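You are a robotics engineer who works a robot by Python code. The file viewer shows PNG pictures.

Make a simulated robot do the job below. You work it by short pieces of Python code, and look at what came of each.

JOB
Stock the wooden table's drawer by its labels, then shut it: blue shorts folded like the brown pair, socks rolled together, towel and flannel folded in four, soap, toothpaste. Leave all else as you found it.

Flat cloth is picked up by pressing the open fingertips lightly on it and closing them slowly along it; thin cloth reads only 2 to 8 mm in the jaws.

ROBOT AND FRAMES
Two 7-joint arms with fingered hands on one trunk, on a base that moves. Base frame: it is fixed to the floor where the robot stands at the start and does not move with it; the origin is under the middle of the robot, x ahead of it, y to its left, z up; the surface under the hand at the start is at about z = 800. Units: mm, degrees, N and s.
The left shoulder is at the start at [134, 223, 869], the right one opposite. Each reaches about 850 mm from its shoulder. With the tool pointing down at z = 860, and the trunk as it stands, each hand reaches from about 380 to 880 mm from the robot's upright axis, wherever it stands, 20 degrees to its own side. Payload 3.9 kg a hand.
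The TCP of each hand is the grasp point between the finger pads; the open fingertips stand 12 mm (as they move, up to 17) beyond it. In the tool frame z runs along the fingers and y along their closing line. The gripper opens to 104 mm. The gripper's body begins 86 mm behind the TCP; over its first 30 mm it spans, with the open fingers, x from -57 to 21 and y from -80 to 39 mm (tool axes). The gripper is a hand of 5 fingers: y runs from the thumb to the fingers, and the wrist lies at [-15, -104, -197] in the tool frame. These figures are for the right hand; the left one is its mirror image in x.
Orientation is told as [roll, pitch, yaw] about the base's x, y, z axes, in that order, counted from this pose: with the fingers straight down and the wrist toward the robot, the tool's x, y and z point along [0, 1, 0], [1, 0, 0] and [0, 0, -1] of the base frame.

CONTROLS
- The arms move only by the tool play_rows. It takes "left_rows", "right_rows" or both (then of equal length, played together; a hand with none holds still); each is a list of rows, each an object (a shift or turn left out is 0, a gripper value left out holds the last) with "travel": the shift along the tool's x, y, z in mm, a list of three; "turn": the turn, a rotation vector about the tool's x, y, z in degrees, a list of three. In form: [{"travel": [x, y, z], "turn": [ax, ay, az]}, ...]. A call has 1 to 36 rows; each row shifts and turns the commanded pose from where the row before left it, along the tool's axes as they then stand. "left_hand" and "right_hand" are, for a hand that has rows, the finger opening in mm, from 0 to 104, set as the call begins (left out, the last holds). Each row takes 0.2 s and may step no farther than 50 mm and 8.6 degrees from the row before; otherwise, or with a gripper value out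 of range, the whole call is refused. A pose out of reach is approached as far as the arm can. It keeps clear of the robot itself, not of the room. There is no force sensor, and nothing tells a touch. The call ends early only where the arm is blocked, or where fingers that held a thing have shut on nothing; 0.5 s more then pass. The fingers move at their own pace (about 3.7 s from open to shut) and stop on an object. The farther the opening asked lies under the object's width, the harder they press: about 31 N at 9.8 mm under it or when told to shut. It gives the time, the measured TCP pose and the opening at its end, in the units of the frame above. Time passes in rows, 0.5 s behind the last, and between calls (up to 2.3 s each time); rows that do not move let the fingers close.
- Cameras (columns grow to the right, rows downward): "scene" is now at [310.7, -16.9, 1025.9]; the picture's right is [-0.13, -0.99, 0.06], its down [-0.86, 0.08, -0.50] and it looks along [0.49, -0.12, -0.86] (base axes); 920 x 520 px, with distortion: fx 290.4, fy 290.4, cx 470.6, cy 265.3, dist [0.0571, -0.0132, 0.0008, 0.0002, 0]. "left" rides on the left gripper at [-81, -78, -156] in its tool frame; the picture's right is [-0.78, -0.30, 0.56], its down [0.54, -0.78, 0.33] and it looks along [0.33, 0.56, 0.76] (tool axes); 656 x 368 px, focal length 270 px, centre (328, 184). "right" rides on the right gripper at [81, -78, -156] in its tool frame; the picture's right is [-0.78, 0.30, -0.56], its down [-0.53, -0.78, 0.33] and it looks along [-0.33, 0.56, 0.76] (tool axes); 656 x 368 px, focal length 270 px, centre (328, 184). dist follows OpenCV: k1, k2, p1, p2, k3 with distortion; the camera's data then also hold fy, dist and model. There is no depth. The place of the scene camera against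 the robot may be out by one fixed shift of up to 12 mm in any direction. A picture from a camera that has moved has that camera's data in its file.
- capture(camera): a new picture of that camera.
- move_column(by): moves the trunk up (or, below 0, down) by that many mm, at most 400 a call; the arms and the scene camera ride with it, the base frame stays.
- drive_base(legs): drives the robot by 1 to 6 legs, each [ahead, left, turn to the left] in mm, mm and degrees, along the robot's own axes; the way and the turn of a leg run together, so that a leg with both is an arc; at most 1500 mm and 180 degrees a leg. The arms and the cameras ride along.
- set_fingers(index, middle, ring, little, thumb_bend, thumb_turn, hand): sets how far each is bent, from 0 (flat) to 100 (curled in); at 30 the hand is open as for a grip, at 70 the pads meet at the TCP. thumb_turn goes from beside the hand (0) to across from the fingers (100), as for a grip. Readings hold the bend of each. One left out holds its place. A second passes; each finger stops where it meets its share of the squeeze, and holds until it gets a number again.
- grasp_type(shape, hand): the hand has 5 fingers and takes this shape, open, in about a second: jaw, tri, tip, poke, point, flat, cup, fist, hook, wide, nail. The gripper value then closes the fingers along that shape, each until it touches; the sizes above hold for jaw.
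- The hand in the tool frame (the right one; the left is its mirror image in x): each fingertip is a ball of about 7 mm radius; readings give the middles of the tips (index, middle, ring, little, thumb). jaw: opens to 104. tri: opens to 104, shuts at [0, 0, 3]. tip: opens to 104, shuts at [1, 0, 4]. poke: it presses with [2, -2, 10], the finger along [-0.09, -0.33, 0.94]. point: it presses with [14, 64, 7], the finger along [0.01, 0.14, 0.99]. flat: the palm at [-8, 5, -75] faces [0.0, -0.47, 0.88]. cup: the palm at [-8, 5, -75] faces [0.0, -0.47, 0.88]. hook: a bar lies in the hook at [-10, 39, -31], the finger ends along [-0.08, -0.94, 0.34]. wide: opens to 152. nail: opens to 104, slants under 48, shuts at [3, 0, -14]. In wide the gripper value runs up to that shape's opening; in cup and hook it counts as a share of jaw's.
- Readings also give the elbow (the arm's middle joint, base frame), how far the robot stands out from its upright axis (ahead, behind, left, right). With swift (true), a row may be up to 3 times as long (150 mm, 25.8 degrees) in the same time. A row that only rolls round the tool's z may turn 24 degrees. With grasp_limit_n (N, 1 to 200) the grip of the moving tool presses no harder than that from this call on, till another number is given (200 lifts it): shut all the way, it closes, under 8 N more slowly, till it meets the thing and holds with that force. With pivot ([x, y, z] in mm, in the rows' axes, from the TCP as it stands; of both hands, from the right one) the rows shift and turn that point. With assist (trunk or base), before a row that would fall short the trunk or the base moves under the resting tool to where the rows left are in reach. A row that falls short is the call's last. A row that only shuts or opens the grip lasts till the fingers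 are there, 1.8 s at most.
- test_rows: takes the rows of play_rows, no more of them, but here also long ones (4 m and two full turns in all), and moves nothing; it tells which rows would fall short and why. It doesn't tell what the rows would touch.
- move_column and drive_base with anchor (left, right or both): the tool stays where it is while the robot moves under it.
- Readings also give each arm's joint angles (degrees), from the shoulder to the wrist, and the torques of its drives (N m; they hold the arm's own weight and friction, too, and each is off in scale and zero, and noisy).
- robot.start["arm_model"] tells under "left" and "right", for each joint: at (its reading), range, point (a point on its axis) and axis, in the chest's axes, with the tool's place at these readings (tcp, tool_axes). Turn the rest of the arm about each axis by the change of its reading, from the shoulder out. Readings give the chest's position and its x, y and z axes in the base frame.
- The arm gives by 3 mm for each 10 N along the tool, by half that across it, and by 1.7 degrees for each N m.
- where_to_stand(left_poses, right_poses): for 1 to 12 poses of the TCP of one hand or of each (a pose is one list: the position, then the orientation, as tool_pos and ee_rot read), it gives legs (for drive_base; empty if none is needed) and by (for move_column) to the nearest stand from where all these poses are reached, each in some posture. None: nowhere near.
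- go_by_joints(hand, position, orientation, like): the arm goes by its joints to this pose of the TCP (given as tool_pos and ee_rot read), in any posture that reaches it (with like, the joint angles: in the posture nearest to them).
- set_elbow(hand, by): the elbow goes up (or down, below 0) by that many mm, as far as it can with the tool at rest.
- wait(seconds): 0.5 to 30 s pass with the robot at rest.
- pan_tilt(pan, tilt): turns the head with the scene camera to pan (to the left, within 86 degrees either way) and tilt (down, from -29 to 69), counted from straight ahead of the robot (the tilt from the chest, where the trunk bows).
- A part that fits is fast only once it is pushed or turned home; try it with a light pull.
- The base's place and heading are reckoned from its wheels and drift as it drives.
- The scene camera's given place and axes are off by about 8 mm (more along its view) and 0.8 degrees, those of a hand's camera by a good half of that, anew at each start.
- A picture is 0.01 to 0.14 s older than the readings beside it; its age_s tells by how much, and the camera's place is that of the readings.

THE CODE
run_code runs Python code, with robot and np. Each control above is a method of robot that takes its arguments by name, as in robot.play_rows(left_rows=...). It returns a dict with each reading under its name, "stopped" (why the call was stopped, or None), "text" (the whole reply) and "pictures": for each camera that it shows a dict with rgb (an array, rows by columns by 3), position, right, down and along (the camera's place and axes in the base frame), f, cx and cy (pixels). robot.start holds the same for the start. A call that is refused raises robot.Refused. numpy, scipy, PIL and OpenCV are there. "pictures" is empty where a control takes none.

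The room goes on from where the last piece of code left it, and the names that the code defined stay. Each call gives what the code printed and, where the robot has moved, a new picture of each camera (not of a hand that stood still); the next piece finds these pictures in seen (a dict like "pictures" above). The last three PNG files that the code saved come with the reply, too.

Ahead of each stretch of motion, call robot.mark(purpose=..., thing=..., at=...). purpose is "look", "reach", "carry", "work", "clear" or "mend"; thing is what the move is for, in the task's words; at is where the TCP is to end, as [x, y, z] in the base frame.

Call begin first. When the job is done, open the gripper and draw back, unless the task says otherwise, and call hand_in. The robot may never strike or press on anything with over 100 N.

Request:
begin()

```text
The code runs in /workdir/runs/start0.
t: 0.0
left_tool_pos: [503.3, 8.6, 1014.6]
left_ee_rot: [0.3, 0.0, 0.0]
left_opening: 103.7
left_shape: jaw
left_bend: [30.0, 30.0, 30.0, 30.0, 30.0, 97.0]
left_fingertips: [[-6.3, 57.6, 3.2], [10.9, 59.5, 4.2], [28.1, 60.0, -0.3], [43.4, 57.0, -18.6], [0.2, -58.9, 2.9]]
left_joint angles: [158.7, 16.7, -76.2, 89.5, 95.1, -105.5, 73.9]
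left_joint torques: [12.94, -0.08, 3.67, -3.38, -1.0, 0.28, -0.04]
left_elbow: [366.0, 299.0, 1089.0]
right_tool_pos: [440.3, -321.1, 972.7]
right_ee_rot: [-0.2, 0.0, 0.2]
right_opening: 103.7
right_shape: jaw
right_bend: [30.0, 30.0, 30.0, 30.0, 30.0, 97.0]
right_fingertips: [[5.4, 57.3, 2.0], [-10.8, 58.5, 3.4], [-27.9, 59.1, -0.3], [-43.3, 56.8, -18.7], [-0.3, -58.4, 2.0]]
right_joint angles: [41.2, 123.1, 27.5, 113.7, 118.7, -79.6, 35.0]
right_joint torques: [5.1, 12.6, 5.3, -3.42, -0.58, 0.46, 0.03]
right_elbow: [102.0, -492.0, 1054.0]
trunk travel left (down, up): [-31.0, 361.0]
robot x, y, heading: [-2.3, 0.7, -0.2]
stands out: [580.0, 460.0, 370.0, 570.0]
chest position: [100.4, -1.3, 886.0]
chest axes: [[0.8962, 0.0006, -0.4436], [0.0, 1.0, 0.0014], [0.4436, -0.0013, 0.8962]]
head pan, tilt: [-8.3, 33.5]
at 0 s; pictures: scene, right, left
```

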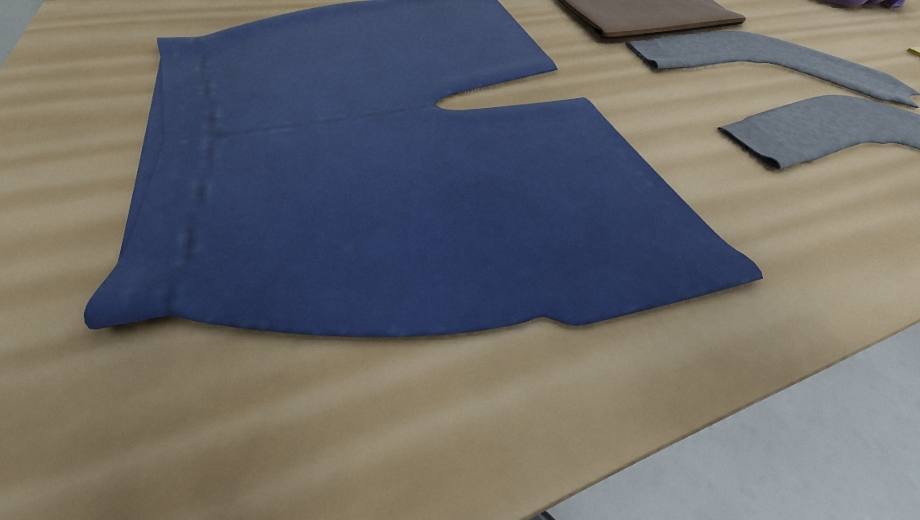

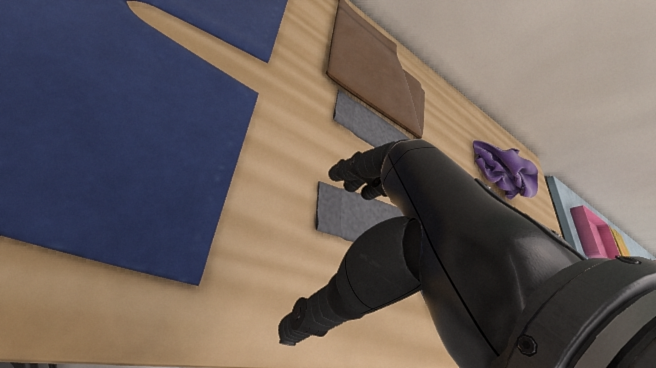

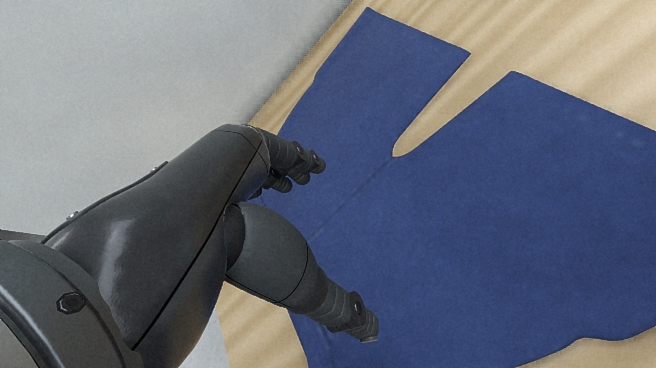

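```python
import json
print([k for k in robot.start.keys()])
print(robot.start['arm_model'])
for k,v in robot.start['pictures'].items():
    print(k,{a:(b if a!='rgb' else b.shape) for a,b in v.items()})
print([m for m in dir(robot) if not m.startswith('_')])
import os; print(os.getcwd(), os.listdir('.'))
```

```text
['stopped', 'text', 't', 'left_tool_pos', 'left_ee_rot', 'left_opening', 'left_shape', 'left_bend', 'left_fingertips', 'left_joint angles', 'left_joint torques', 'left_elbow', 'right_tool_pos', 'right_ee_rot', 'right_opening', 'right_shape', 'right_bend', 'right_fingertips', 'right_joint angles', 'right_joint torques', 'right_elbow', 'trunk travel left (down, up)', 'robot x, y, heading', 'stands out', 'chest position', 'chest axes', 'head pan, tilt', 'pictures', 'arm_model']
{'left': {'at': [158.68, 16.73, -76.17, 89.48, 95.12, -105.51, 73.89], 'range': [[-66.0, 170.0], [-23.0, 147.0], [-147.0, 147.0], [2.0, 144.0], [-164.0, 164.0], [-115.0, 115.0], [-172.0, 172.0]], 'point': [[37.5, 154.8, -0.4], [37.6, 224.3, -0.5], [71.6, 252.7, 87.3], [148.5, 300.3, 299.0], [143.8, 216.6, 351.2], [119.3, 26.0, 424.5], [168.5, 26.1, 399.9]], 'axis': [[-0.0006, -1.0, 0.0013], [-0.9326, 0.001, 0.361], [-0.3459, -0.2888, -0.8927], [0.9302, -0.2298, -0.2861], [0.1194, 0.9267, -0.3562], [-0.4286, -0.2755, -0.8605], [-0.8949, -0.0017, 0.4463]], 'slides': [False, False, False, False, False, False, False], 'tcp': [300.8, 11.5, 294.5], 'tool_axes': [[-0.0006, 1.0, 0.0026], [0.895, -0.0006, 0.4461], [0.4461, 0.0026, -0.895]]}, 'right': {'at': [41.21, 123.15, 27.51, 113.66, 118.68, -79.63, 34.96], 'range': [[-66.0, 170.0], [-23.0, 147.0], [-147.0, 147.0], [2.0, 144.0], [-164.0, 164.0], [-115.0, 115.0], [-172.0, 172.0]], 'point': [[37.4, -152.3, 0.0], [37.3, -221.8, 0.1], [1.7, -304.0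, 40.5], [-73.0, -490.8, 152.4], [-26.0, -449.1, 228.7], [81.1, -332.4, 359.7], [130.4, -332.5, 335.2]], 'axis': [[-0.0006, -1.0, 0.0013], [-0.7505, -0.0004, -0.6609], [-0.3619, -0.8365, 0.4114], [-0.8371, 0.4858, 0.2514], [0.5209, 0.5679, 0.6373], [0.2554, -0.8161, 0.5184], [0.895, -0.0032, -0.4461]], 'slides': [False, False, False, False, False, False, False], 'tcp': [262.6, -318.3, 229.7], 'tool_axes': [[0.0002, 1.0, -0.0068], [0.8949, 0.0028, 0.4463], [0.4463, -0.0062, -0.8949]]}}
scene {'position': array([ 310.7,  -16.9, 1025.9]), 'right': array([-0.1288, -0.9897,  0.0623]), 'down': array([-0.8597,  0.0801, -0.5045]), 'along': array([ 0.4943, -0.1185, -0.8612]), 'f': 290.4, 'cx': 470.6, 'cy': 265.3, 'fy': 290.4, 'dist': array([ 0.0571, -0.0132,  0.0008,  0.0002,  0.    ]), 'model': 'radial', 'age_s': 0.078, 'rgb': (520, 920, 3)}
right {'position': array([ 362.9, -238.4, 1127.7]), 'right': array([ 0.2984, -0.7738,  0.5586]), 'down': array([-0.7751, -0.5381, -0.3312]), 'along': array([ 0.5569, -0.3342, -0.7604]), 'f': 270.3, 'cx': 328.0, 'cy': 184.0, 'age_s': 0.092, 'rgb': (368, 656, 3)}
left {'position': array([ 426.3,  -73.4, 1170.5]), 'right': array([-0.2964, -0.7724, -0.5617]), 'down': array([-0.7767,  0.5372, -0.3289]), 'along': array([ 0.5558,  0.3388, -0.7592]), 'f': 270.3, 'cx': 328.0, 'cy': 184.0, 'age_s': 0.073, 'rgb': (368, 656, 3)}
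['Refused', 'start']
/workdir/runs/start0 ['now.json', '.link', '.new', '.mark', '.shown', 'printed.txt', 'pics']
at 0 s; pictures: none, as the robot has not moved
```

```python
import numpy as np, cv2
from PIL import Image
from scipy.spatial.transform import Rotation as Rot
np.set_printoptions(precision=1, suppress=True, linewidth=150)
def save(p,name,crop=None,scale=1):
    im=p['rgb'] if isinstance(p,dict) else p
    if crop is not None:
        im=im[crop[1]:crop[3],crop[0]:crop[2]]
    if scale!=1:
        im=cv2.resize(im,None,fx=scale,fy=scale,interpolation=cv2.INTER_CUBIC)
    Image.fromarray(im).save(name+'.png')
def cap(c):
    r=robot.capture(camera=c)
    return r['pictures'][c]
def KD(p):
    K=np.array([[p['f'],0,p['cx']],[0,p.get('fy',p['f']),p['cy']],[0,0,1.]])
    return K,np.array(p.get('dist',np.zeros(5)),float)
def ray(p,uv):
    K,D=KD(p)
    uv=np.array(uv,float).reshape(-1,1,2)
    n=cv2.undistortPointsIter(uv,K,D,None,None,(cv2.TERM_CRITERIA_COUNT|cv2.TERM_CRITERIA_EPS,50,1e-9)).reshape(-1,2)
    d=n[:,0:1]*p['right']+n[:,1:2]*p['down']+p['along']
    return d
def onz(p,uv,z):
    d=ray(p,uv); t=(z-p['position'][2])/d[:,2]
    r=p['position']+d*t[:,None]
    return r[0] if len(r)==1 else r
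def proj(p,P):
    P=np.array(P,float).reshape(-1,3)-p['position']
    C=np.stack([P@p['right'],P@p['down'],P@p['along']],1)
    K,D=KD(p)
    uv,_=cv2.projectPoints(C,np.zeros(3),np.zeros(3),K,D)
    return uv.reshape(-1,2)
def tri(obs):
    A=np.zeros((3,3));b=np.zeros(3)
    L=[]
    for p,uv in obs:
        d=ray(p,uv)[0]; d/=np.linalg.norm(d)
        M=np.eye(3)-np.outer(d,d); A+=M; b+=M@p['position']; L.append((M,p['position']))
    X=np.linalg.solve(A,b)
    return X,[round(float(np.linalg.norm(M@(X-o))),1) for M,o in L]
P0=robot.start['pictures']
robot.mark(purpose='look',thing='the table and what lies on it',at=[503,9,1300])
r=robot.move_column(by=300)
print(r['text'])
r=robot.pan_tilt(pan=-35,tilt=38)
print(r['text'])
```

```text
t: 4.3
left_tool_pos: [503.9, 8.6, 1313.5]
left_ee_rot: [0.5, -0.1, -0.1]
left_opening: 103.7
left_shape: jaw
left_bend: [30.0, 30.0, 30.0, 30.0, 30.0, 97.0]
left_fingertips: [[-6.3, 57.6, 3.2], [10.9, 59.5, 4.2], [28.1, 60.0, -0.3], [43.4, 57.0, -18.6], [0.2, -58.9, 2.9]]
left_joint angles: [110.3, 9.0, -60.6, 75.5, 64.8, -110.0, 57.1]
left_joint torques: [17.94, -0.06, 4.54, 0.04, -0.84, 0.54, -0.01]
left_elbow: [319.0, 257.0, 1334.0]
right_tool_pos: [440.4, -321.4, 1271.5]
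right_ee_rot: [-0.1, 0.0, 0.3]
right_opening: 103.7
right_shape: jaw
right_bend: [30.0, 30.0, 30.0, 30.0, 30.0, 97.0]
right_fingertips: [[5.4, 57.3, 2.0], [-10.8, 58.5, 3.4], [-27.9, 59.1, -0.3], [-43.3, 56.8, -18.7], [-0.3, -58.4, 2.0]]
right_joint angles: [-7.6, 130.5, 28.9, 103.1, 114.0, -62.6, 32.3]
right_joint torques: [11.51, 11.59, 5.95, -3.46, -0.55, 0.51, 0.11]
right_elbow: [64.0, -466.0, 1432.0]
trunk travel left (down, up): [-331.0, 61.0]
robot x, y, heading: [-2.3, 0.7, -0.2]
stands out: [580.0, 350.0, 330.0, 550.0]
chest position: [-24.2, -1.8, 1216.4]
chest axes: [[0.9999, 0.0, -0.016], [0.0, 1.0, 0.0015], [0.016, -0.0015, 0.9999]]
head pan, tilt: [-8.3, 33.5]
t: 5.6
left_tool_pos: [503.4, 8.6, 1314.3]
left_ee_rot: [0.5, -0.1, -0.1]
left_opening: 103.7
left_shape: jaw
left_bend: [30.0, 30.0, 30.0, 30.0, 30.0, 97.0]
left_fingertips: [[-6.3, 57.6, 3.2], [10.9, 59.5, 4.2], [28.1, 60.0, -0.3], [43.4, 57.0, -18.6], [0.2, -58.9, 2.9]]
left_joint angles: [110.4, 9.0, -60.6, 75.4, 64.9, -110.0, 57.1]
left_joint torques: [17.73, -0.45, 4.51, 0.44, -0.85, 0.45, 0.02]
left_elbow: [319.0, 257.0, 1335.0]
right_tool_pos: [440.2, -321.5, 1272.5]
right_ee_rot: [-0.1, 0.0, 0.3]
right_opening: 103.7
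right_shape: jaw
right_bend: [30.0, 30.0, 30.0, 30.0, 30.0, 97.0]
right_fingertips: [[5.4, 57.3, 2.0], [-10.8, 58.5, 3.4], [-27.9, 59.1, -0.3], [-43.3, 56.8, -18.7], [-0.3, -58.4, 2.0]]
right_joint angles: [-7.6, 130.6, 29.0, 103.0, 114.0, -62.6, 32.2]
right_joint torques: [11.33, 12.43, 5.92, -3.47, -0.45, 0.44, 0.04]
right_elbow: [64.0, -466.0, 1432.0]
trunk travel left (down, up): [-331.0, 61.0]
robot x, y, heading: [-2.3, 0.7, -0.2]
stands out: [580.0, 350.0, 330.0, 550.0]
chest position: [-24.6, -1.8, 1216.4]
chest axes: [[0.9999, 0.0, -0.0157], [0.0, 1.0, 0.0015], [0.0157, -0.0015, 0.9999]]
head pan, tilt: [-35.1, 37.9]
at 6 s; pictures: scene, right, left
```

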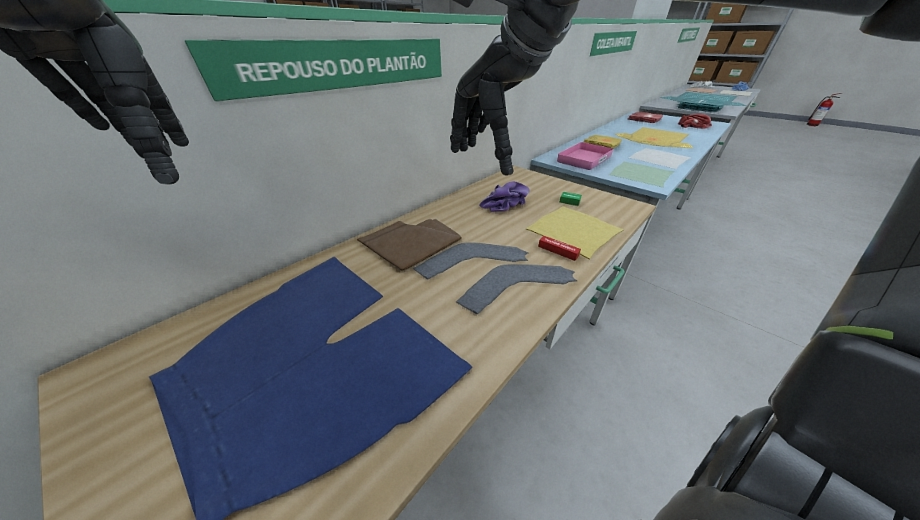

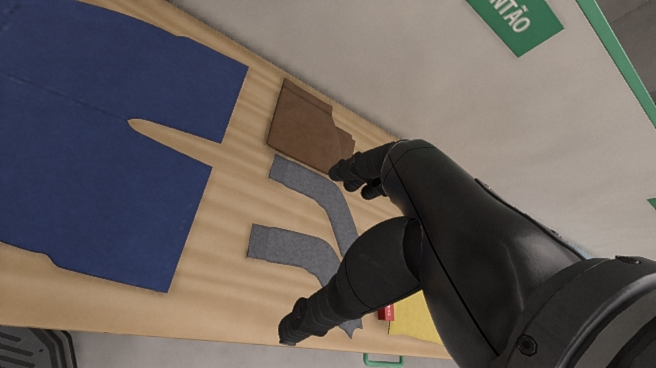

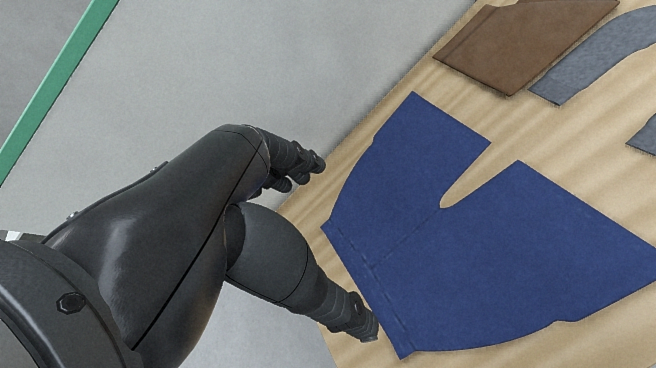

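```python
P1=dict(seen)
def ortho(p,x0,x1,y0,y1,z=800,s=1.0,grid=100,name=None):
    # image: up=+x, right=-y
    W=int((y1-y0)*s);H=int((x1-x0)*s)
    u,v=np.meshgrid(np.arange(W),np.arange(H))
    X=x1-v/s;Y=y1-u/s
    Pw=np.stack([X,Y,np.full_like(X,z)],-1).reshape(-1,3)-p['position']
    C=np.stack([Pw@p['right'],Pw@p['down'],Pw@p['along']],1)
    K,D=KD(p)
    zz=np.maximum(C[:,2],1e-3)
    a=C[:,0]/zz;b=C[:,1]/zz;r2=a*a+b*b
    k=1+D[0]*r2+D[1]*r2**2+D[4]*r2**3
    xd=a*k+2*D[2]*a*b+D[3]*(r2+2*a*a); yd=b*k+D[2]*(r2+2*b*b)+2*D[3]*a*b
    mu=K[0,0]*xd+K[0,2];mv=K[1,1]*yd+K[1,2]
    bad=(C[:,2]<=1)|(r2>4.2)
    mu[bad]=-10;mv[bad]=-10
    im=cv2.remap(p['rgb'],mu.reshape(H,W).astype('f4'),mv.reshape(H,W).astype('f4'),cv2.INTER_CUBIC)
    if grid:
        ov=im.copy()
        for x in np.arange(np.ceil(x0/grid)*grid,x1,grid):
            vv=int((x1-x)*s);cv2.line(ov,(0,vv),(W,vv),(255,255,255),1)
        for y in np.arange(np.ceil(y0/grid)*grid,y1,grid):
            uu=int((y1-y)*s);cv2.line(ov,(uu,0),(uu,H),(255,255,255),1)
        im=cv2.addWeighted(im,0.72,ov,0.28,0)
        for x in np.arange(np.ceil(x0/grid)*grid,x1,grid):
            vv=int((x1-x)*s);cv2.putText(im,str(int(x)),(2,vv-2),0,0.4,(255,0,0),1,cv2.LINE_AA)
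        for y in np.arange(np.ceil(y0/grid)*grid,y1,grid):
            uu=int((y1-y)*s);cv2.putText(im,str(int(y)),(uu+2,12),0,0.4,(255,0,0),1,cv2.LINE_AA)
    if name: Image.fromarray(im).save(name+'.png')
    return im
print(P1['scene']['position'],P1['scene']['along'])
ortho(P1['scene'],100,1100,-1600,500,s=0.7,name='o1')
# triangulate shorts corners
print(tri([(P0['scene'],(585,98)),(P0['right'],(258,93)),(P0['left'],(512,71)),(P1['scene'],(398,308)),(P1['right'],(212,167)),(P1['left'],(518,160))]))
print(tri([(P0['scene'],(557,69)),(P0['right'],(269,63)),(P0['left'],(471,54)),(P1['scene'],(383,297)),(P1['right'],(221,143)),(P1['left'],(491,142))]))
print(tri([(P0['scene'],(762,279)),(P0['right'],(199,285)),(P1['scene'],(472,368)),(P1['right'],(168,293))]))
save(P1['scene'],'c1',(330,120,730,360),3)
save(P1['right'],'c2',(230,60,430,360),3)
```

```text
[  83.9  -61.9 1425.3] [ 0.6 -0.5 -0.6]
(array([ 664.2, -220.5,  813.9]), [3.9, 6.3, 2.9, 3.9, 3.3, 6.1])
(array([ 733.9, -205. ,  811.3]), [3.9, 6.2, 1.2, 2.6, 4.0, 6.3])
(array([ 394.6, -285.4,  816.6]), [1.7, 3.0, 4.4, 2.0])
at 6 s; pictures: o1.png, c1.png, c2.png
```

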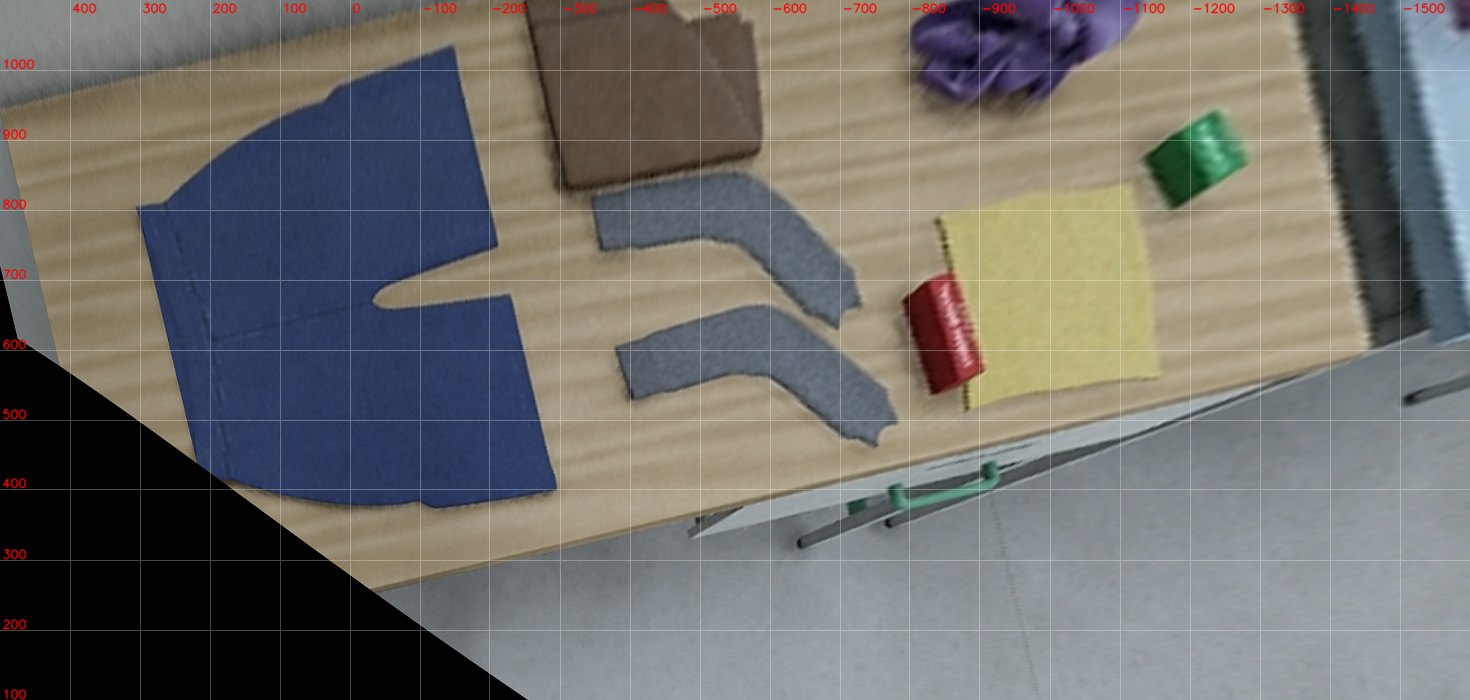

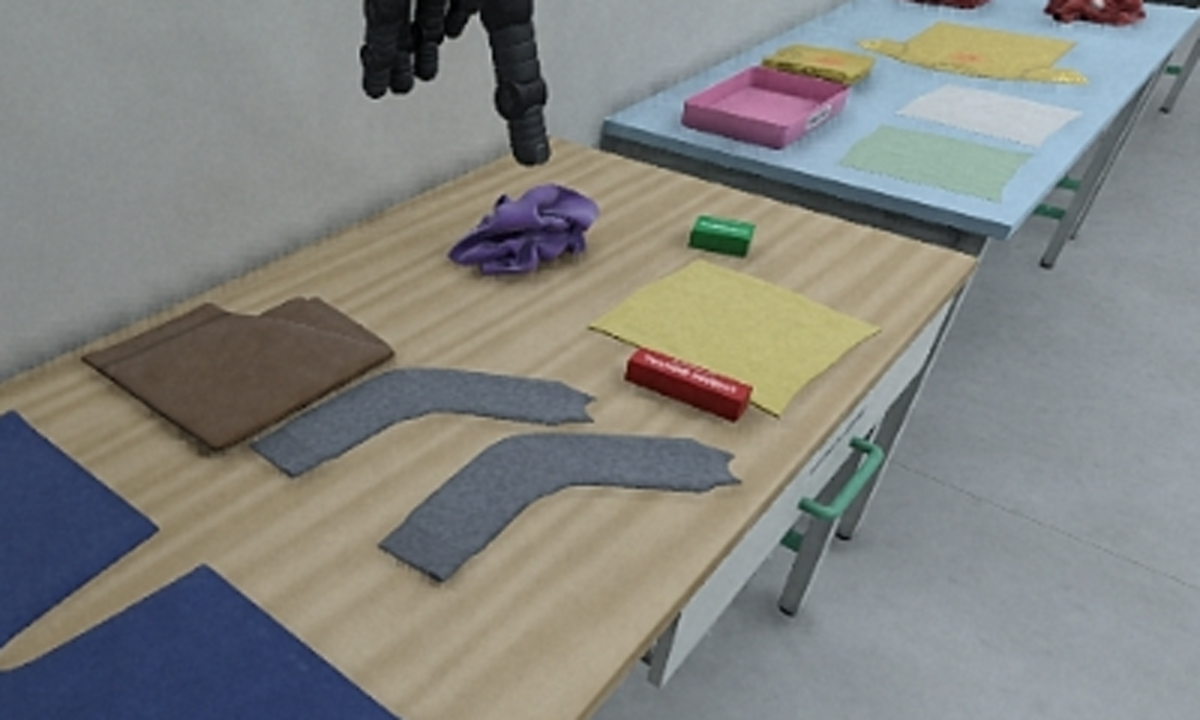

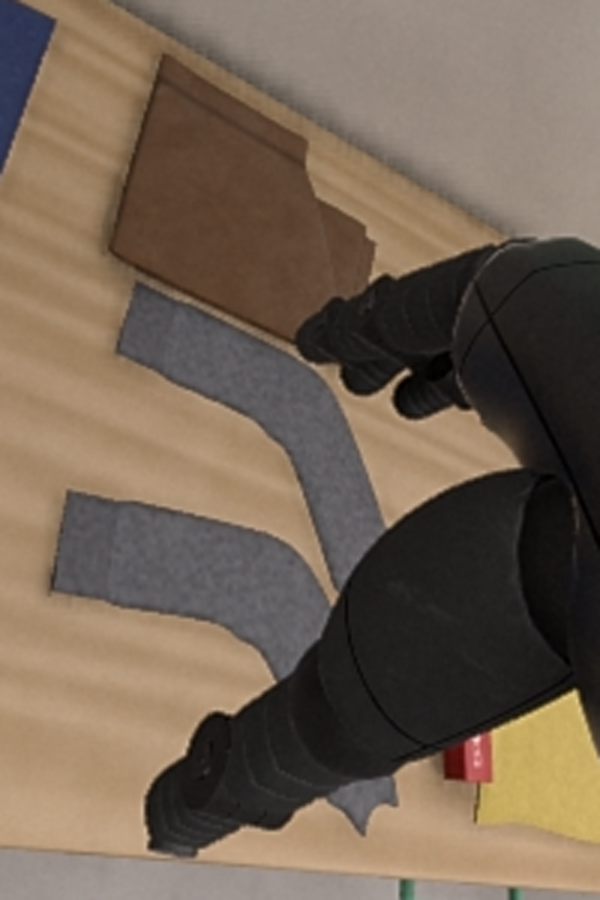

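```python
save(P0['right'],'c1',(310,0,450,150),6)
save(P0['scene'],'c2',(540,0,780,80),5)
a=ortho(P0['right'],750,1150,-650,-200,z=820,s=1.3)
b=ortho(P1['left'],750,1150,-650,-200,z=820,s=1.3)
c=ortho(P1['right'],750,1150,-650,-200,z=820,s=1.3)
save(np.hstack([a,b,c]),'c3')
# table edge
for p,uvs in [(P0['scene'],[(530,519),(700,427),(919,311)]),(P1['scene'],[(392,519),(545,338),(655,207)]),(P1['right'],[(0,325),(250,342),(450,358)]),(P0['right'],[(0,362),(150,366)])]:
    for z in (800,810):
        E=onz(p,uvs,z); d=E[-1]-E[0]; ang=np.degrees(np.arctan2(d[0],-d[1]))
        n=np.array([np.cos(np.radians(13.4)),np.sin(np.radians(13.4)),0])
        print(z,round(ang,2),E@n)
```

```text
800 14.23 [244.2 245.6 249.7]
810 14.23 [246.6 247.9 251.9]
800 13.47 [240.9 235.  242.6]
810 13.47 [238.1 232.3 239.8]
800 13.82 [247.1 252.2 254.8]
810 13.82 [247.9 252.9 255.5]
800 13.78 [248.5 249.2]
810 13.78 [250.  250.6]
at 6 s; pictures: c1.png, c2.png, c3.png
```

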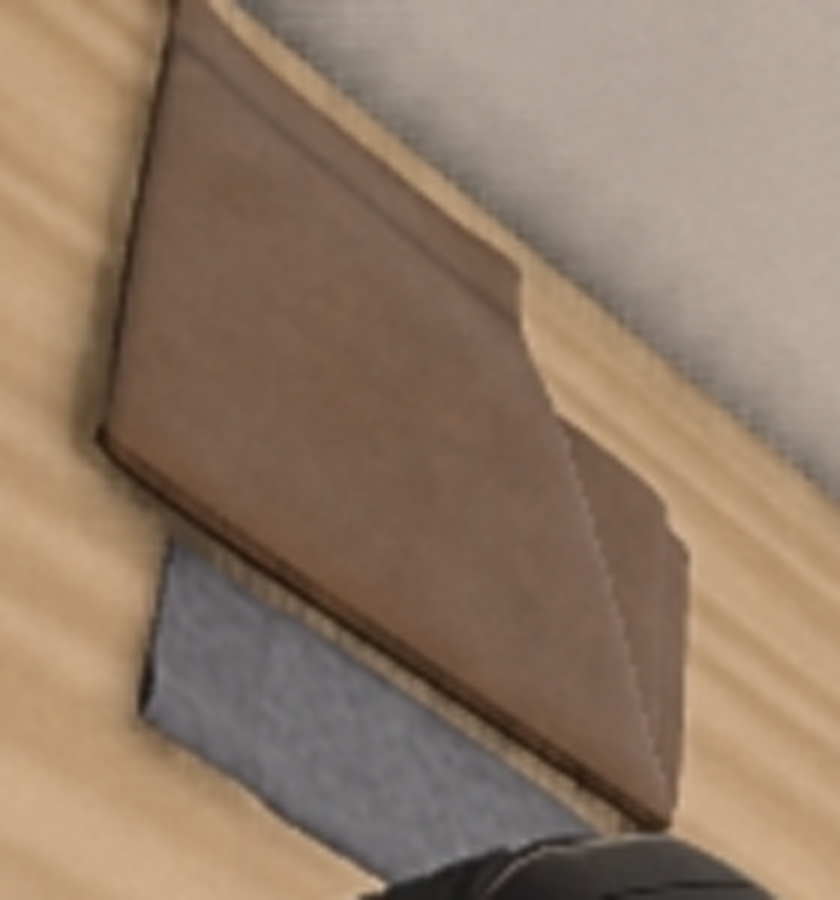

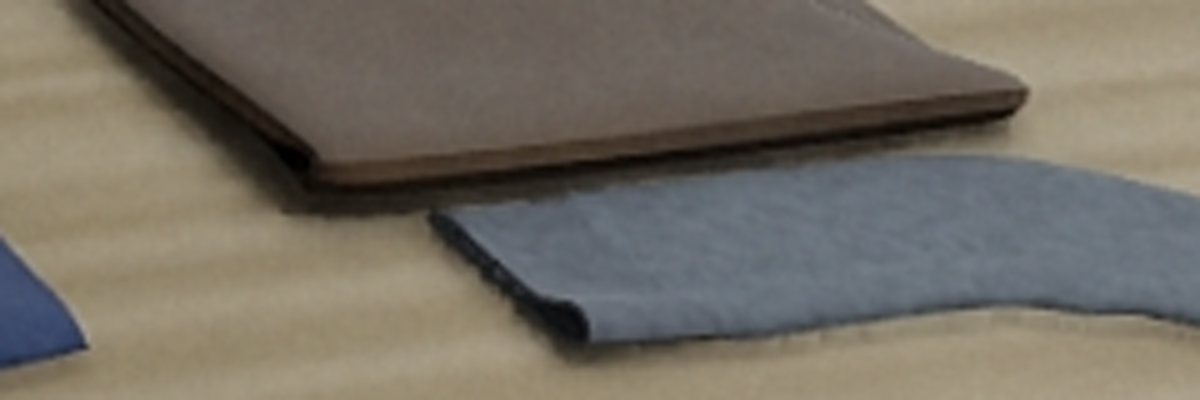

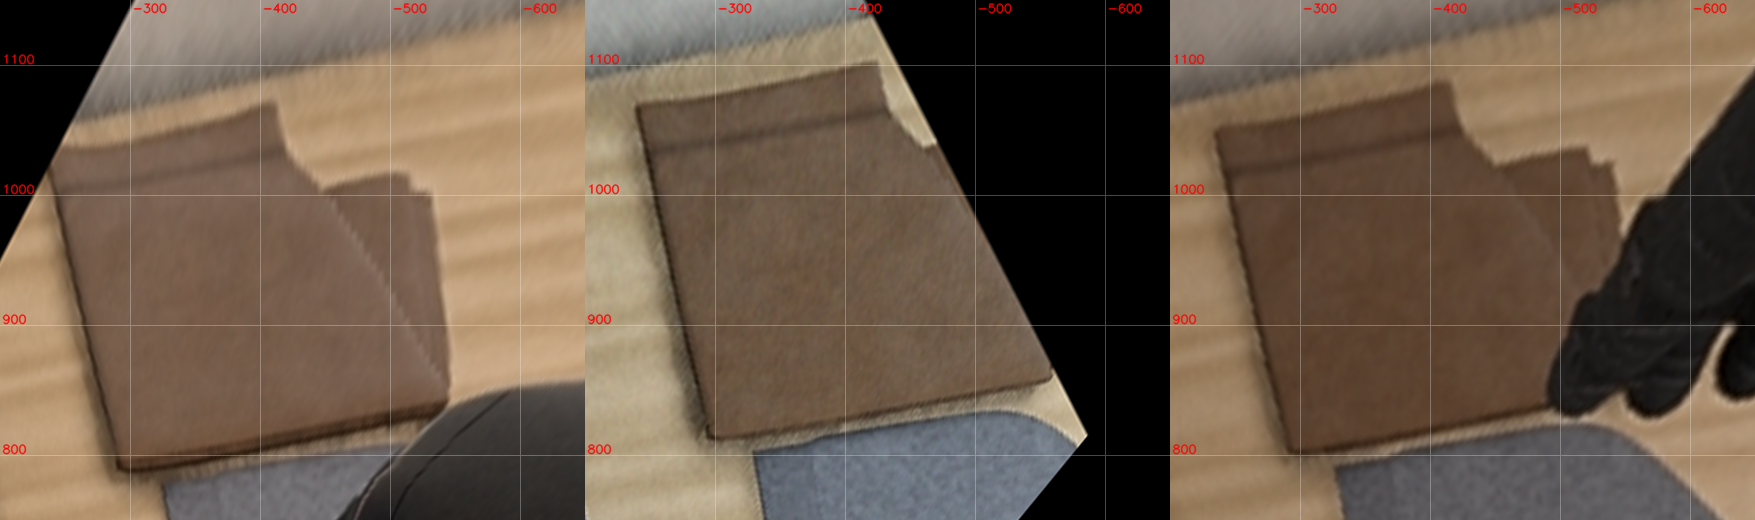

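```python
from scipy.optimize import least_squares
from scipy.spatial.transform import Slerp
R0=np.array([[0,1,0],[1,0,0],[0,0,-1.]]).T
def Rm(rpy): return Rot.from_euler('xyz',rpy,degrees=True).as_matrix()@R0
def rpy(R): return Rot.from_matrix(R@R0.T).as_euler('xyz',degrees=True)
TH=13.7
def Rz(a): return Rot.from_euler('z',a,degrees=True).as_matrix()
def T2B(p): return Rz(TH)@np.array(p,float)
def B2T(p): return np.array(p,float)@Rz(TH)
AM=robot.start['arm_model']
def fk(h,q,full=False):
    m=AM[h];R=np.eye(3);t=np.zeros(3);pts=[]
    for i in range(7):
        pt=np.array(m['point'][i]);pts.append(R@pt+t)
        Ri=Rot.from_rotvec(np.array(m['axis'][i])/np.linalg.norm(m['axis'][i])*np.radians(q[i]-m['at'][i])).as_matrix()
        ti=pt-Ri@pt
        t=R@ti+t;R=R@Ri
    p=R@np.array(m['tcp'])+t;Rt=R@np.array(m['tool_axes']).T
    return (p,Rt,np.array(pts)) if full else (p,Rt)
S=r
Cp=np.array(S['chest position']);Ca=np.array(S['chest axes']).T
for h in('left','right'):
    p,R=fk(h,S[h+'_joint angles']);print(Cp+Ca@p,rpy(Ca@R),S[h+'_tool_pos'])
def Tcam(p):
    q=dict(p)
    for k in('position','right','down','along'): q[k]=B2T(p[k])
    return q
a=ortho(Tcam(P1['left']),200,1050,-500,300,z=810,s=0.9)
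b=ortho(Tcam(P1['right']),200,1050,-500,300,z=810,s=0.9)
save(np.hstack([a,b]),'c1')
print('base corner',B2T(onz(P1['right'],[(76,358),(66,332),(0,326)],250)))
def W(p,o): return list(map(float,T2B(p)))+list(map(float,rpy(Rz(TH)@Rm(o))))
for name,L,Rr in [('F2N',[W([820,80,803],[0,0,0]),W([450,80,830],[0,0,0])],[W([930,-350,803],[0,0,0]),W([340,-350,830],[0,0,0])]),
  ('N2F',[W([450,80,803],[0,0,0]),W([820,80,840],[0,-30,0])],[W([340,-350,803],[0,0,0]),W([930,-350,840],[0,-35,0])])]:
    try:
        w=robot.where_to_stand(left_poses=L,right_poses=Rr);print(name,w['text'])
    except Exception as e: print(e)
```

```text
[ 500.5   10.1 1315.6] [ 0.4 -0.3 -0.1] [503.4, 8.6, 1314.3]
[ 437.4 -320.3 1274.2] [-0.2 -0.2  0.3] [440.2, -321.5, 1272.5]
base corner [[ 134.9 -244.7  250. ]
 [ 197.7 -194.   250. ]
 [ 200.5  -51.6  250. ]]
F2N legs: None
by: None
N2F legs: [[0.0, 0.0, 30.0]]
by: -300.0
at 6 s; pictures: scene, c1.png
```

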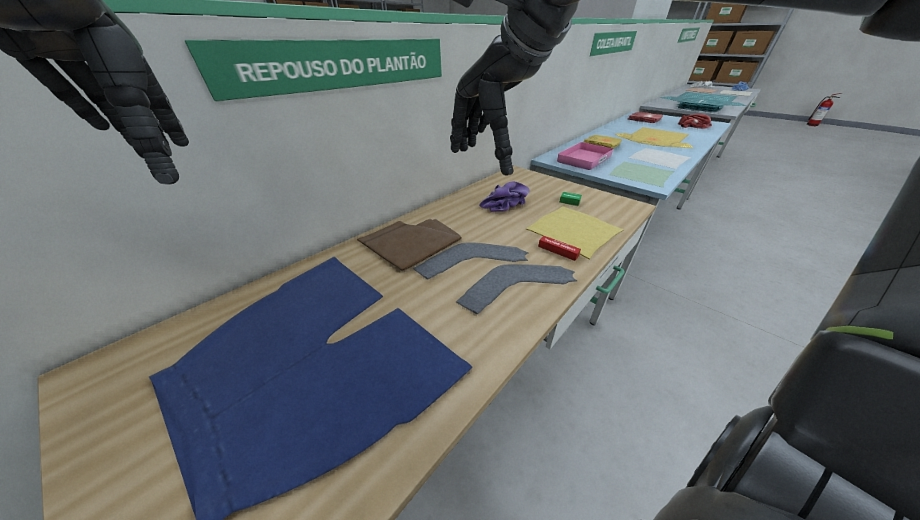

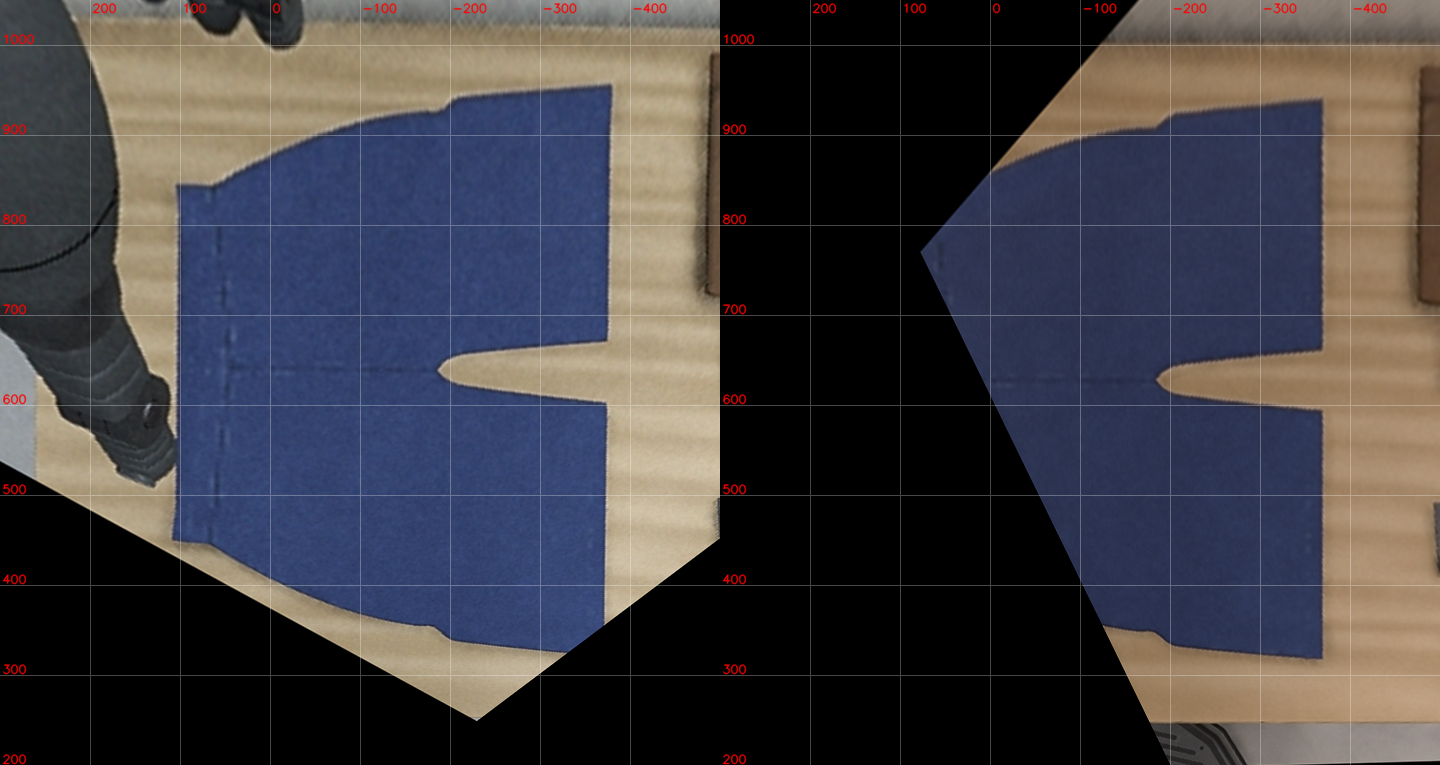

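```python
ST=dict(r)
def upd(r):
    global ST
    ST.update({k:v for k,v in r.items() if k not in('pictures',)})
    return r
def brief(r=None):
    r=r or ST
    s='t=%s stopped=%s '%(r.get('t'),r.get('stopped'))
    x,y,hd=ST['robot x, y, heading']
    s+='base(T)=%s hd=%.1f chest=%s trunk=%s out=%s'%(B2T([x,y,0])[:2],hd-TH,B2T(ST['chest position']),ST['trunk travel left (down, up)'],ST['stands out'])
    for h in('left','right'):
        s+='\n %s p=%s o=%s open=%s elbow=%s q=%s'%(h,B2T(ST[h+'_tool_pos']),rpy(Rz(-TH)@Rm(ST[h+'_ee_rot'])),ST[h+'_opening'],B2T(ST[h+'_elbow']),np.array(ST[h+'_joint angles']).round(0))
    print(s)
def leg_to(u,v,hd=0,frm=None):
    x,y,h0=frm if frm is not None else ST['robot x, y, heading']
    tgt=T2B([u,v,0]);d=(Rz(-h0)@(tgt-np.array([x,y,0])))[:2]
    ph=np.radians(hd+TH-h0)
    if abs(ph)>1e-3:
        V=np.array([[np.sin(ph),-(1-np.cos(ph))],[1-np.cos(ph),np.sin(ph)]])/ph
        d=np.linalg.solve(V,d)
    return [float(d[0]),float(d[1]),float(np.degrees(ph))],(tgt[0],tgt[1],hd+TH)
def drive(*pts,**kw):
    legs=[];frm=None
    for p in pts:
        l,frm=leg_to(*p,frm=frm);legs.append(l)
    r=upd(robot.drive_base(legs=legs,**kw));return r
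def mark(purpose,thing,at): robot.mark(purpose=purpose,thing=thing,at=[float(a) for a in T2B(at)])
mark('reach','blue shorts',[505,-140,1314])
r=drive((0,-150,0));brief(r)
r=upd(robot.pan_tilt(pan=0,tilt=60));brief(r)
```

```text
t=7.7 stopped=None base(T)=[   3.9 -151.3] hd=0.2 chest=[ -23.  -155.6 1216.4] trunk=[-331.0, 61.0] out=[580.0, 350.0, 330.0, 550.0]
 left p=[ 505.  -146.1 1314.6] o=[ 0.5 -0.2 -0.2] open=103.7 elbow=[ 320.5  103.  1335. ] q=[ 110.    9.  -61.   75.   65. -110.   57.]
 right p=[ 441.1 -476.  1272.5] o=[-0.1  0.   0.1] open=103.7 elbow=[  64.3 -618.8 1432. ] q=[ -8. 131.  29. 103. 114. -63.  32.]
t=9.2 stopped=None base(T)=[   3.8 -151.2] hd=0.2 chest=[ -23.3 -154.6 1216.4] trunk=[-331.0, 61.0] out=[580.0, 350.0, 330.0, 550.0]
 left p=[ 504.7 -145.6 1314.6] o=[ 0.5 -0.1 -0.2] open=103.7 elbow=[ 320.5  103.  1335. ] q=[ 110.    9.  -61.   75.   65. -110.   57.]
 right p=[ 440.9 -475.3 1272.7] o=[-0.1  0.   0.1] open=103.7 elbow=[  64.3 -618.8 1432. ] q=[ -8. 131.  29. 103. 114. -63.  32.]
at 9 s; pictures: scene, right, left
```

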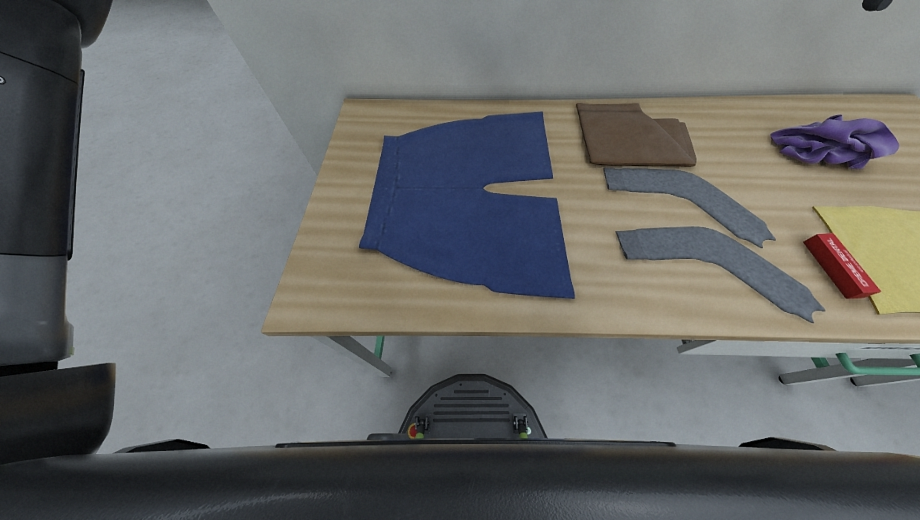

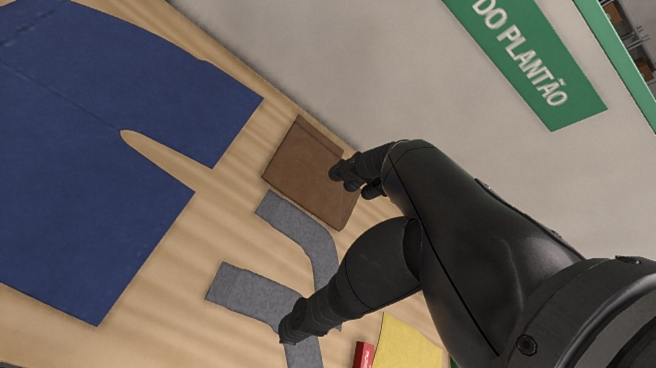

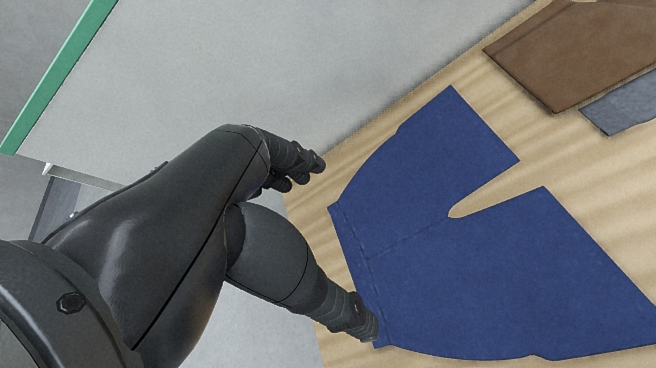

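```python
P2=dict(seen)
def zoomsheet(items,name,rad=14,sc=6,cols=8):
    tiles=[]
    for p,uv,lab in items:
        im=cv2.copyMakeBorder(p['rgb'],rad,rad,rad,rad,cv2.BORDER_CONSTANT)
        u,v=int(round(uv[0])),int(round(uv[1]))
        t=cv2.resize(im[v:v+2*rad+1,u:u+2*rad+1],None,fx=sc,fy=sc,interpolation=cv2.INTER_CUBIC).copy()
        c=(int((rad+0.5+uv[0]-u)*sc),int((rad+0.5+uv[1]-v)*sc))
        cv2.drawMarker(t,c,(255,0,0),cv2.MARKER_CROSS,10,1);cv2.putText(t,lab,(2,12),0,0.4,(255,255,255),1)
        tiles.append(t)
    while len(tiles)%cols: tiles.append(np.zeros_like(tiles[0]))
    save(np.vstack([np.hstack(tiles[i:i+cols]) for i in range(0,len(tiles),cols)]),name)
PS=[P0,P1,P2]
obs={
'A':[(0,'scene',(585,98)),(0,'right',(258,93)),(0,'left',(512,71)),(1,'scene',(398,308)),(1,'right',(212,167)),(1,'left',(518,160)),(2,'scene',(557,198)),(2,'right',(194,191)),(2,'left',(543,186))],
'B':[(0,'scene',(557,69)),(0,'right',(269,63)),(0,'left',(471,54)),(1,'scene',(383,297)),(1,'right',(221,143)),(1,'left',(491,142)),(2,'scene',(553,178)),(2,'right',(212,168)),(2,'left',(520,160))],
'C':[(0,'scene',(762,279)),(0,'right',(199,285)),(1,'scene',(472,368)),(1,'right',(168,293)),(2,'scene',(574,298)),(2,'right',(97,326))],
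'D':[(0,'left',(367,7)),(1,'scene',(334,257)),(1,'right',(248,66)),(1,'left',(413,91)),(2,'scene',(542,112)),(2,'right',(264,97)),(2,'left',(451,85))],
'E':[(0,'scene',(157,38)),(1,'scene',(149,377)),(1,'left',(321,226)),(2,'scene',(384,136)),(2,'left',(327,207))],
'F':[(0,'scene',(435,102)),(0,'right',(126,1)),(0,'left',(393,156)),(1,'scene',(327,342)),(1,'right',(128,121)),(1,'left',(440,207)),(2,'scene',(483,188)),(2,'right',(119,130)),(2,'left',(449,217))],
'G':[(0,'right',(318,181)),(0,'scene',(719,128)),(1,'scene',(456,302)),(1,'right',(253,224)),(2,'scene',(616,232)),(2,'right',(222,261))],
'H':[(0,'right',(317,231)),(1,'right',(247,257)),(2,'scene',(626,259)),(2,'right',(204,299)),(1,'scene',(477,314))],
}
def refine(p,uv):
    g=p['rgb'].astype('f4');g=g[...,0]+0.5*g[...,1]
    c=np.array([[uv]],'f4');cv2.cornerSubPix(g,c,(4,4),(-1,-1),(3,30,0.01))
    c=c[0,0]
    return c if np.linalg.norm(c-np.array(uv))<2 else np.array(uv,float)
O=[]
for k,l in obs.items():
    for i,c,uv in l:
        O.append((k,i,c,refine(PS[i][c],uv) if k!='F' else np.array(uv,float)))
zoomsheet([(PS[i][c],uv,k+str(i)+c[0]) for k,i,c,uv in O],'c1',rad=10,sc=6,cols=12)
CAL={c:np.zeros(6) for c in('scene','left','right')}
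def corr(p,c,cal=None):
    x=(cal or CAL)[c];q=dict(p)
    M=np.stack([p['right'],p['down'],p['along']],1)
    q['position']=p['position']+M@x[:3]
    M2=M@Rot.from_rotvec(np.radians(x[3:])).as_matrix()
    q['right'],q['down'],q['along']=M2.T
    return q
keys=list(obs)
X0=np.array([tri([(PS[i][c],uv) for kk,i,c,uv in O if kk==k])[0] for k in keys])
def res(x):
    cal={'scene':x[:6],'left':x[6:12],'right':x[12:18]};dr=x[18:21];X=x[21:].reshape(-1,3)
    out=[]
    for k,i,c,uv in O:
        Pt=X[keys.index(k)]
        if i==2: Pt=Rz(dr[2])@Pt+[dr[0],dr[1],0]
        out+=list((proj(corr(PS[i][c],c,cal),Pt)[0]-uv)/0.6)
    out+=list(x[:3]/6)+list(x[3:6]/0.6)+list(x[6:9]/3)+list(x[9:12]/0.35)+list(x[12:15]/3)+list(x[15:18]/0.35)+list(dr/[3,3,0.3])
    return np.array(out)
sol=least_squares(res,np.r_[np.zeros(21),X0.ravel()],loss='soft_l1')
x=sol.x;np.set_printoptions(precision=2)
print(x[:6],x[6:12],x[12:18],x[18:21]);print(dict(zip(keys,[B2T(a) for a in x[21:].reshape(-1,3)])))
print(np.sqrt(np.mean(sol.fun[:2*len(O)]**2))*0.6)
cov=np.linalg.inv(sol.jac.T@sol.jac);print(np.sqrt(np.diag(cov))[:27])
np.set_printoptions(precision=1)
```

```text
[-1.22  4.49  5.1  -0.15  0.06  0.12] [ 0.65  3.48 -1.76 -0.25  0.38 -0.06] [ 2.58  0.84 -9.5  -0.37  0.41  0.46] [ 0.51 -1.82 -0.1 ]
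{'A': array([ 594.57, -374.4 ,  807.24]), 'B': array([ 663.29, -374.82,  806.94]), 'C': array([ 313.5 , -369.84,  812.23]), 'D': array([ 944.55, -379.09,  810.35]), 'E': array([832.01, 101.62, 812.25]), 'F': array([ 629.03, -187.64,  809.86]), 'G': array([ 488.42, -498.78,  807.25]), 'H': array([ 407.88, -502.66,  809.07])}
0.37758497404162616
[2.23 2.38 2.18 0.1  0.12 0.15 2.45 2.79 2.26 0.19 0.15 0.19 2.5  2.1  2.58 0.16 0.15 0.18 0.94 1.48 0.1  2.35 2.86 2.85 2.49 2.97 2.85]
at 9 s; pictures: c1.png
```

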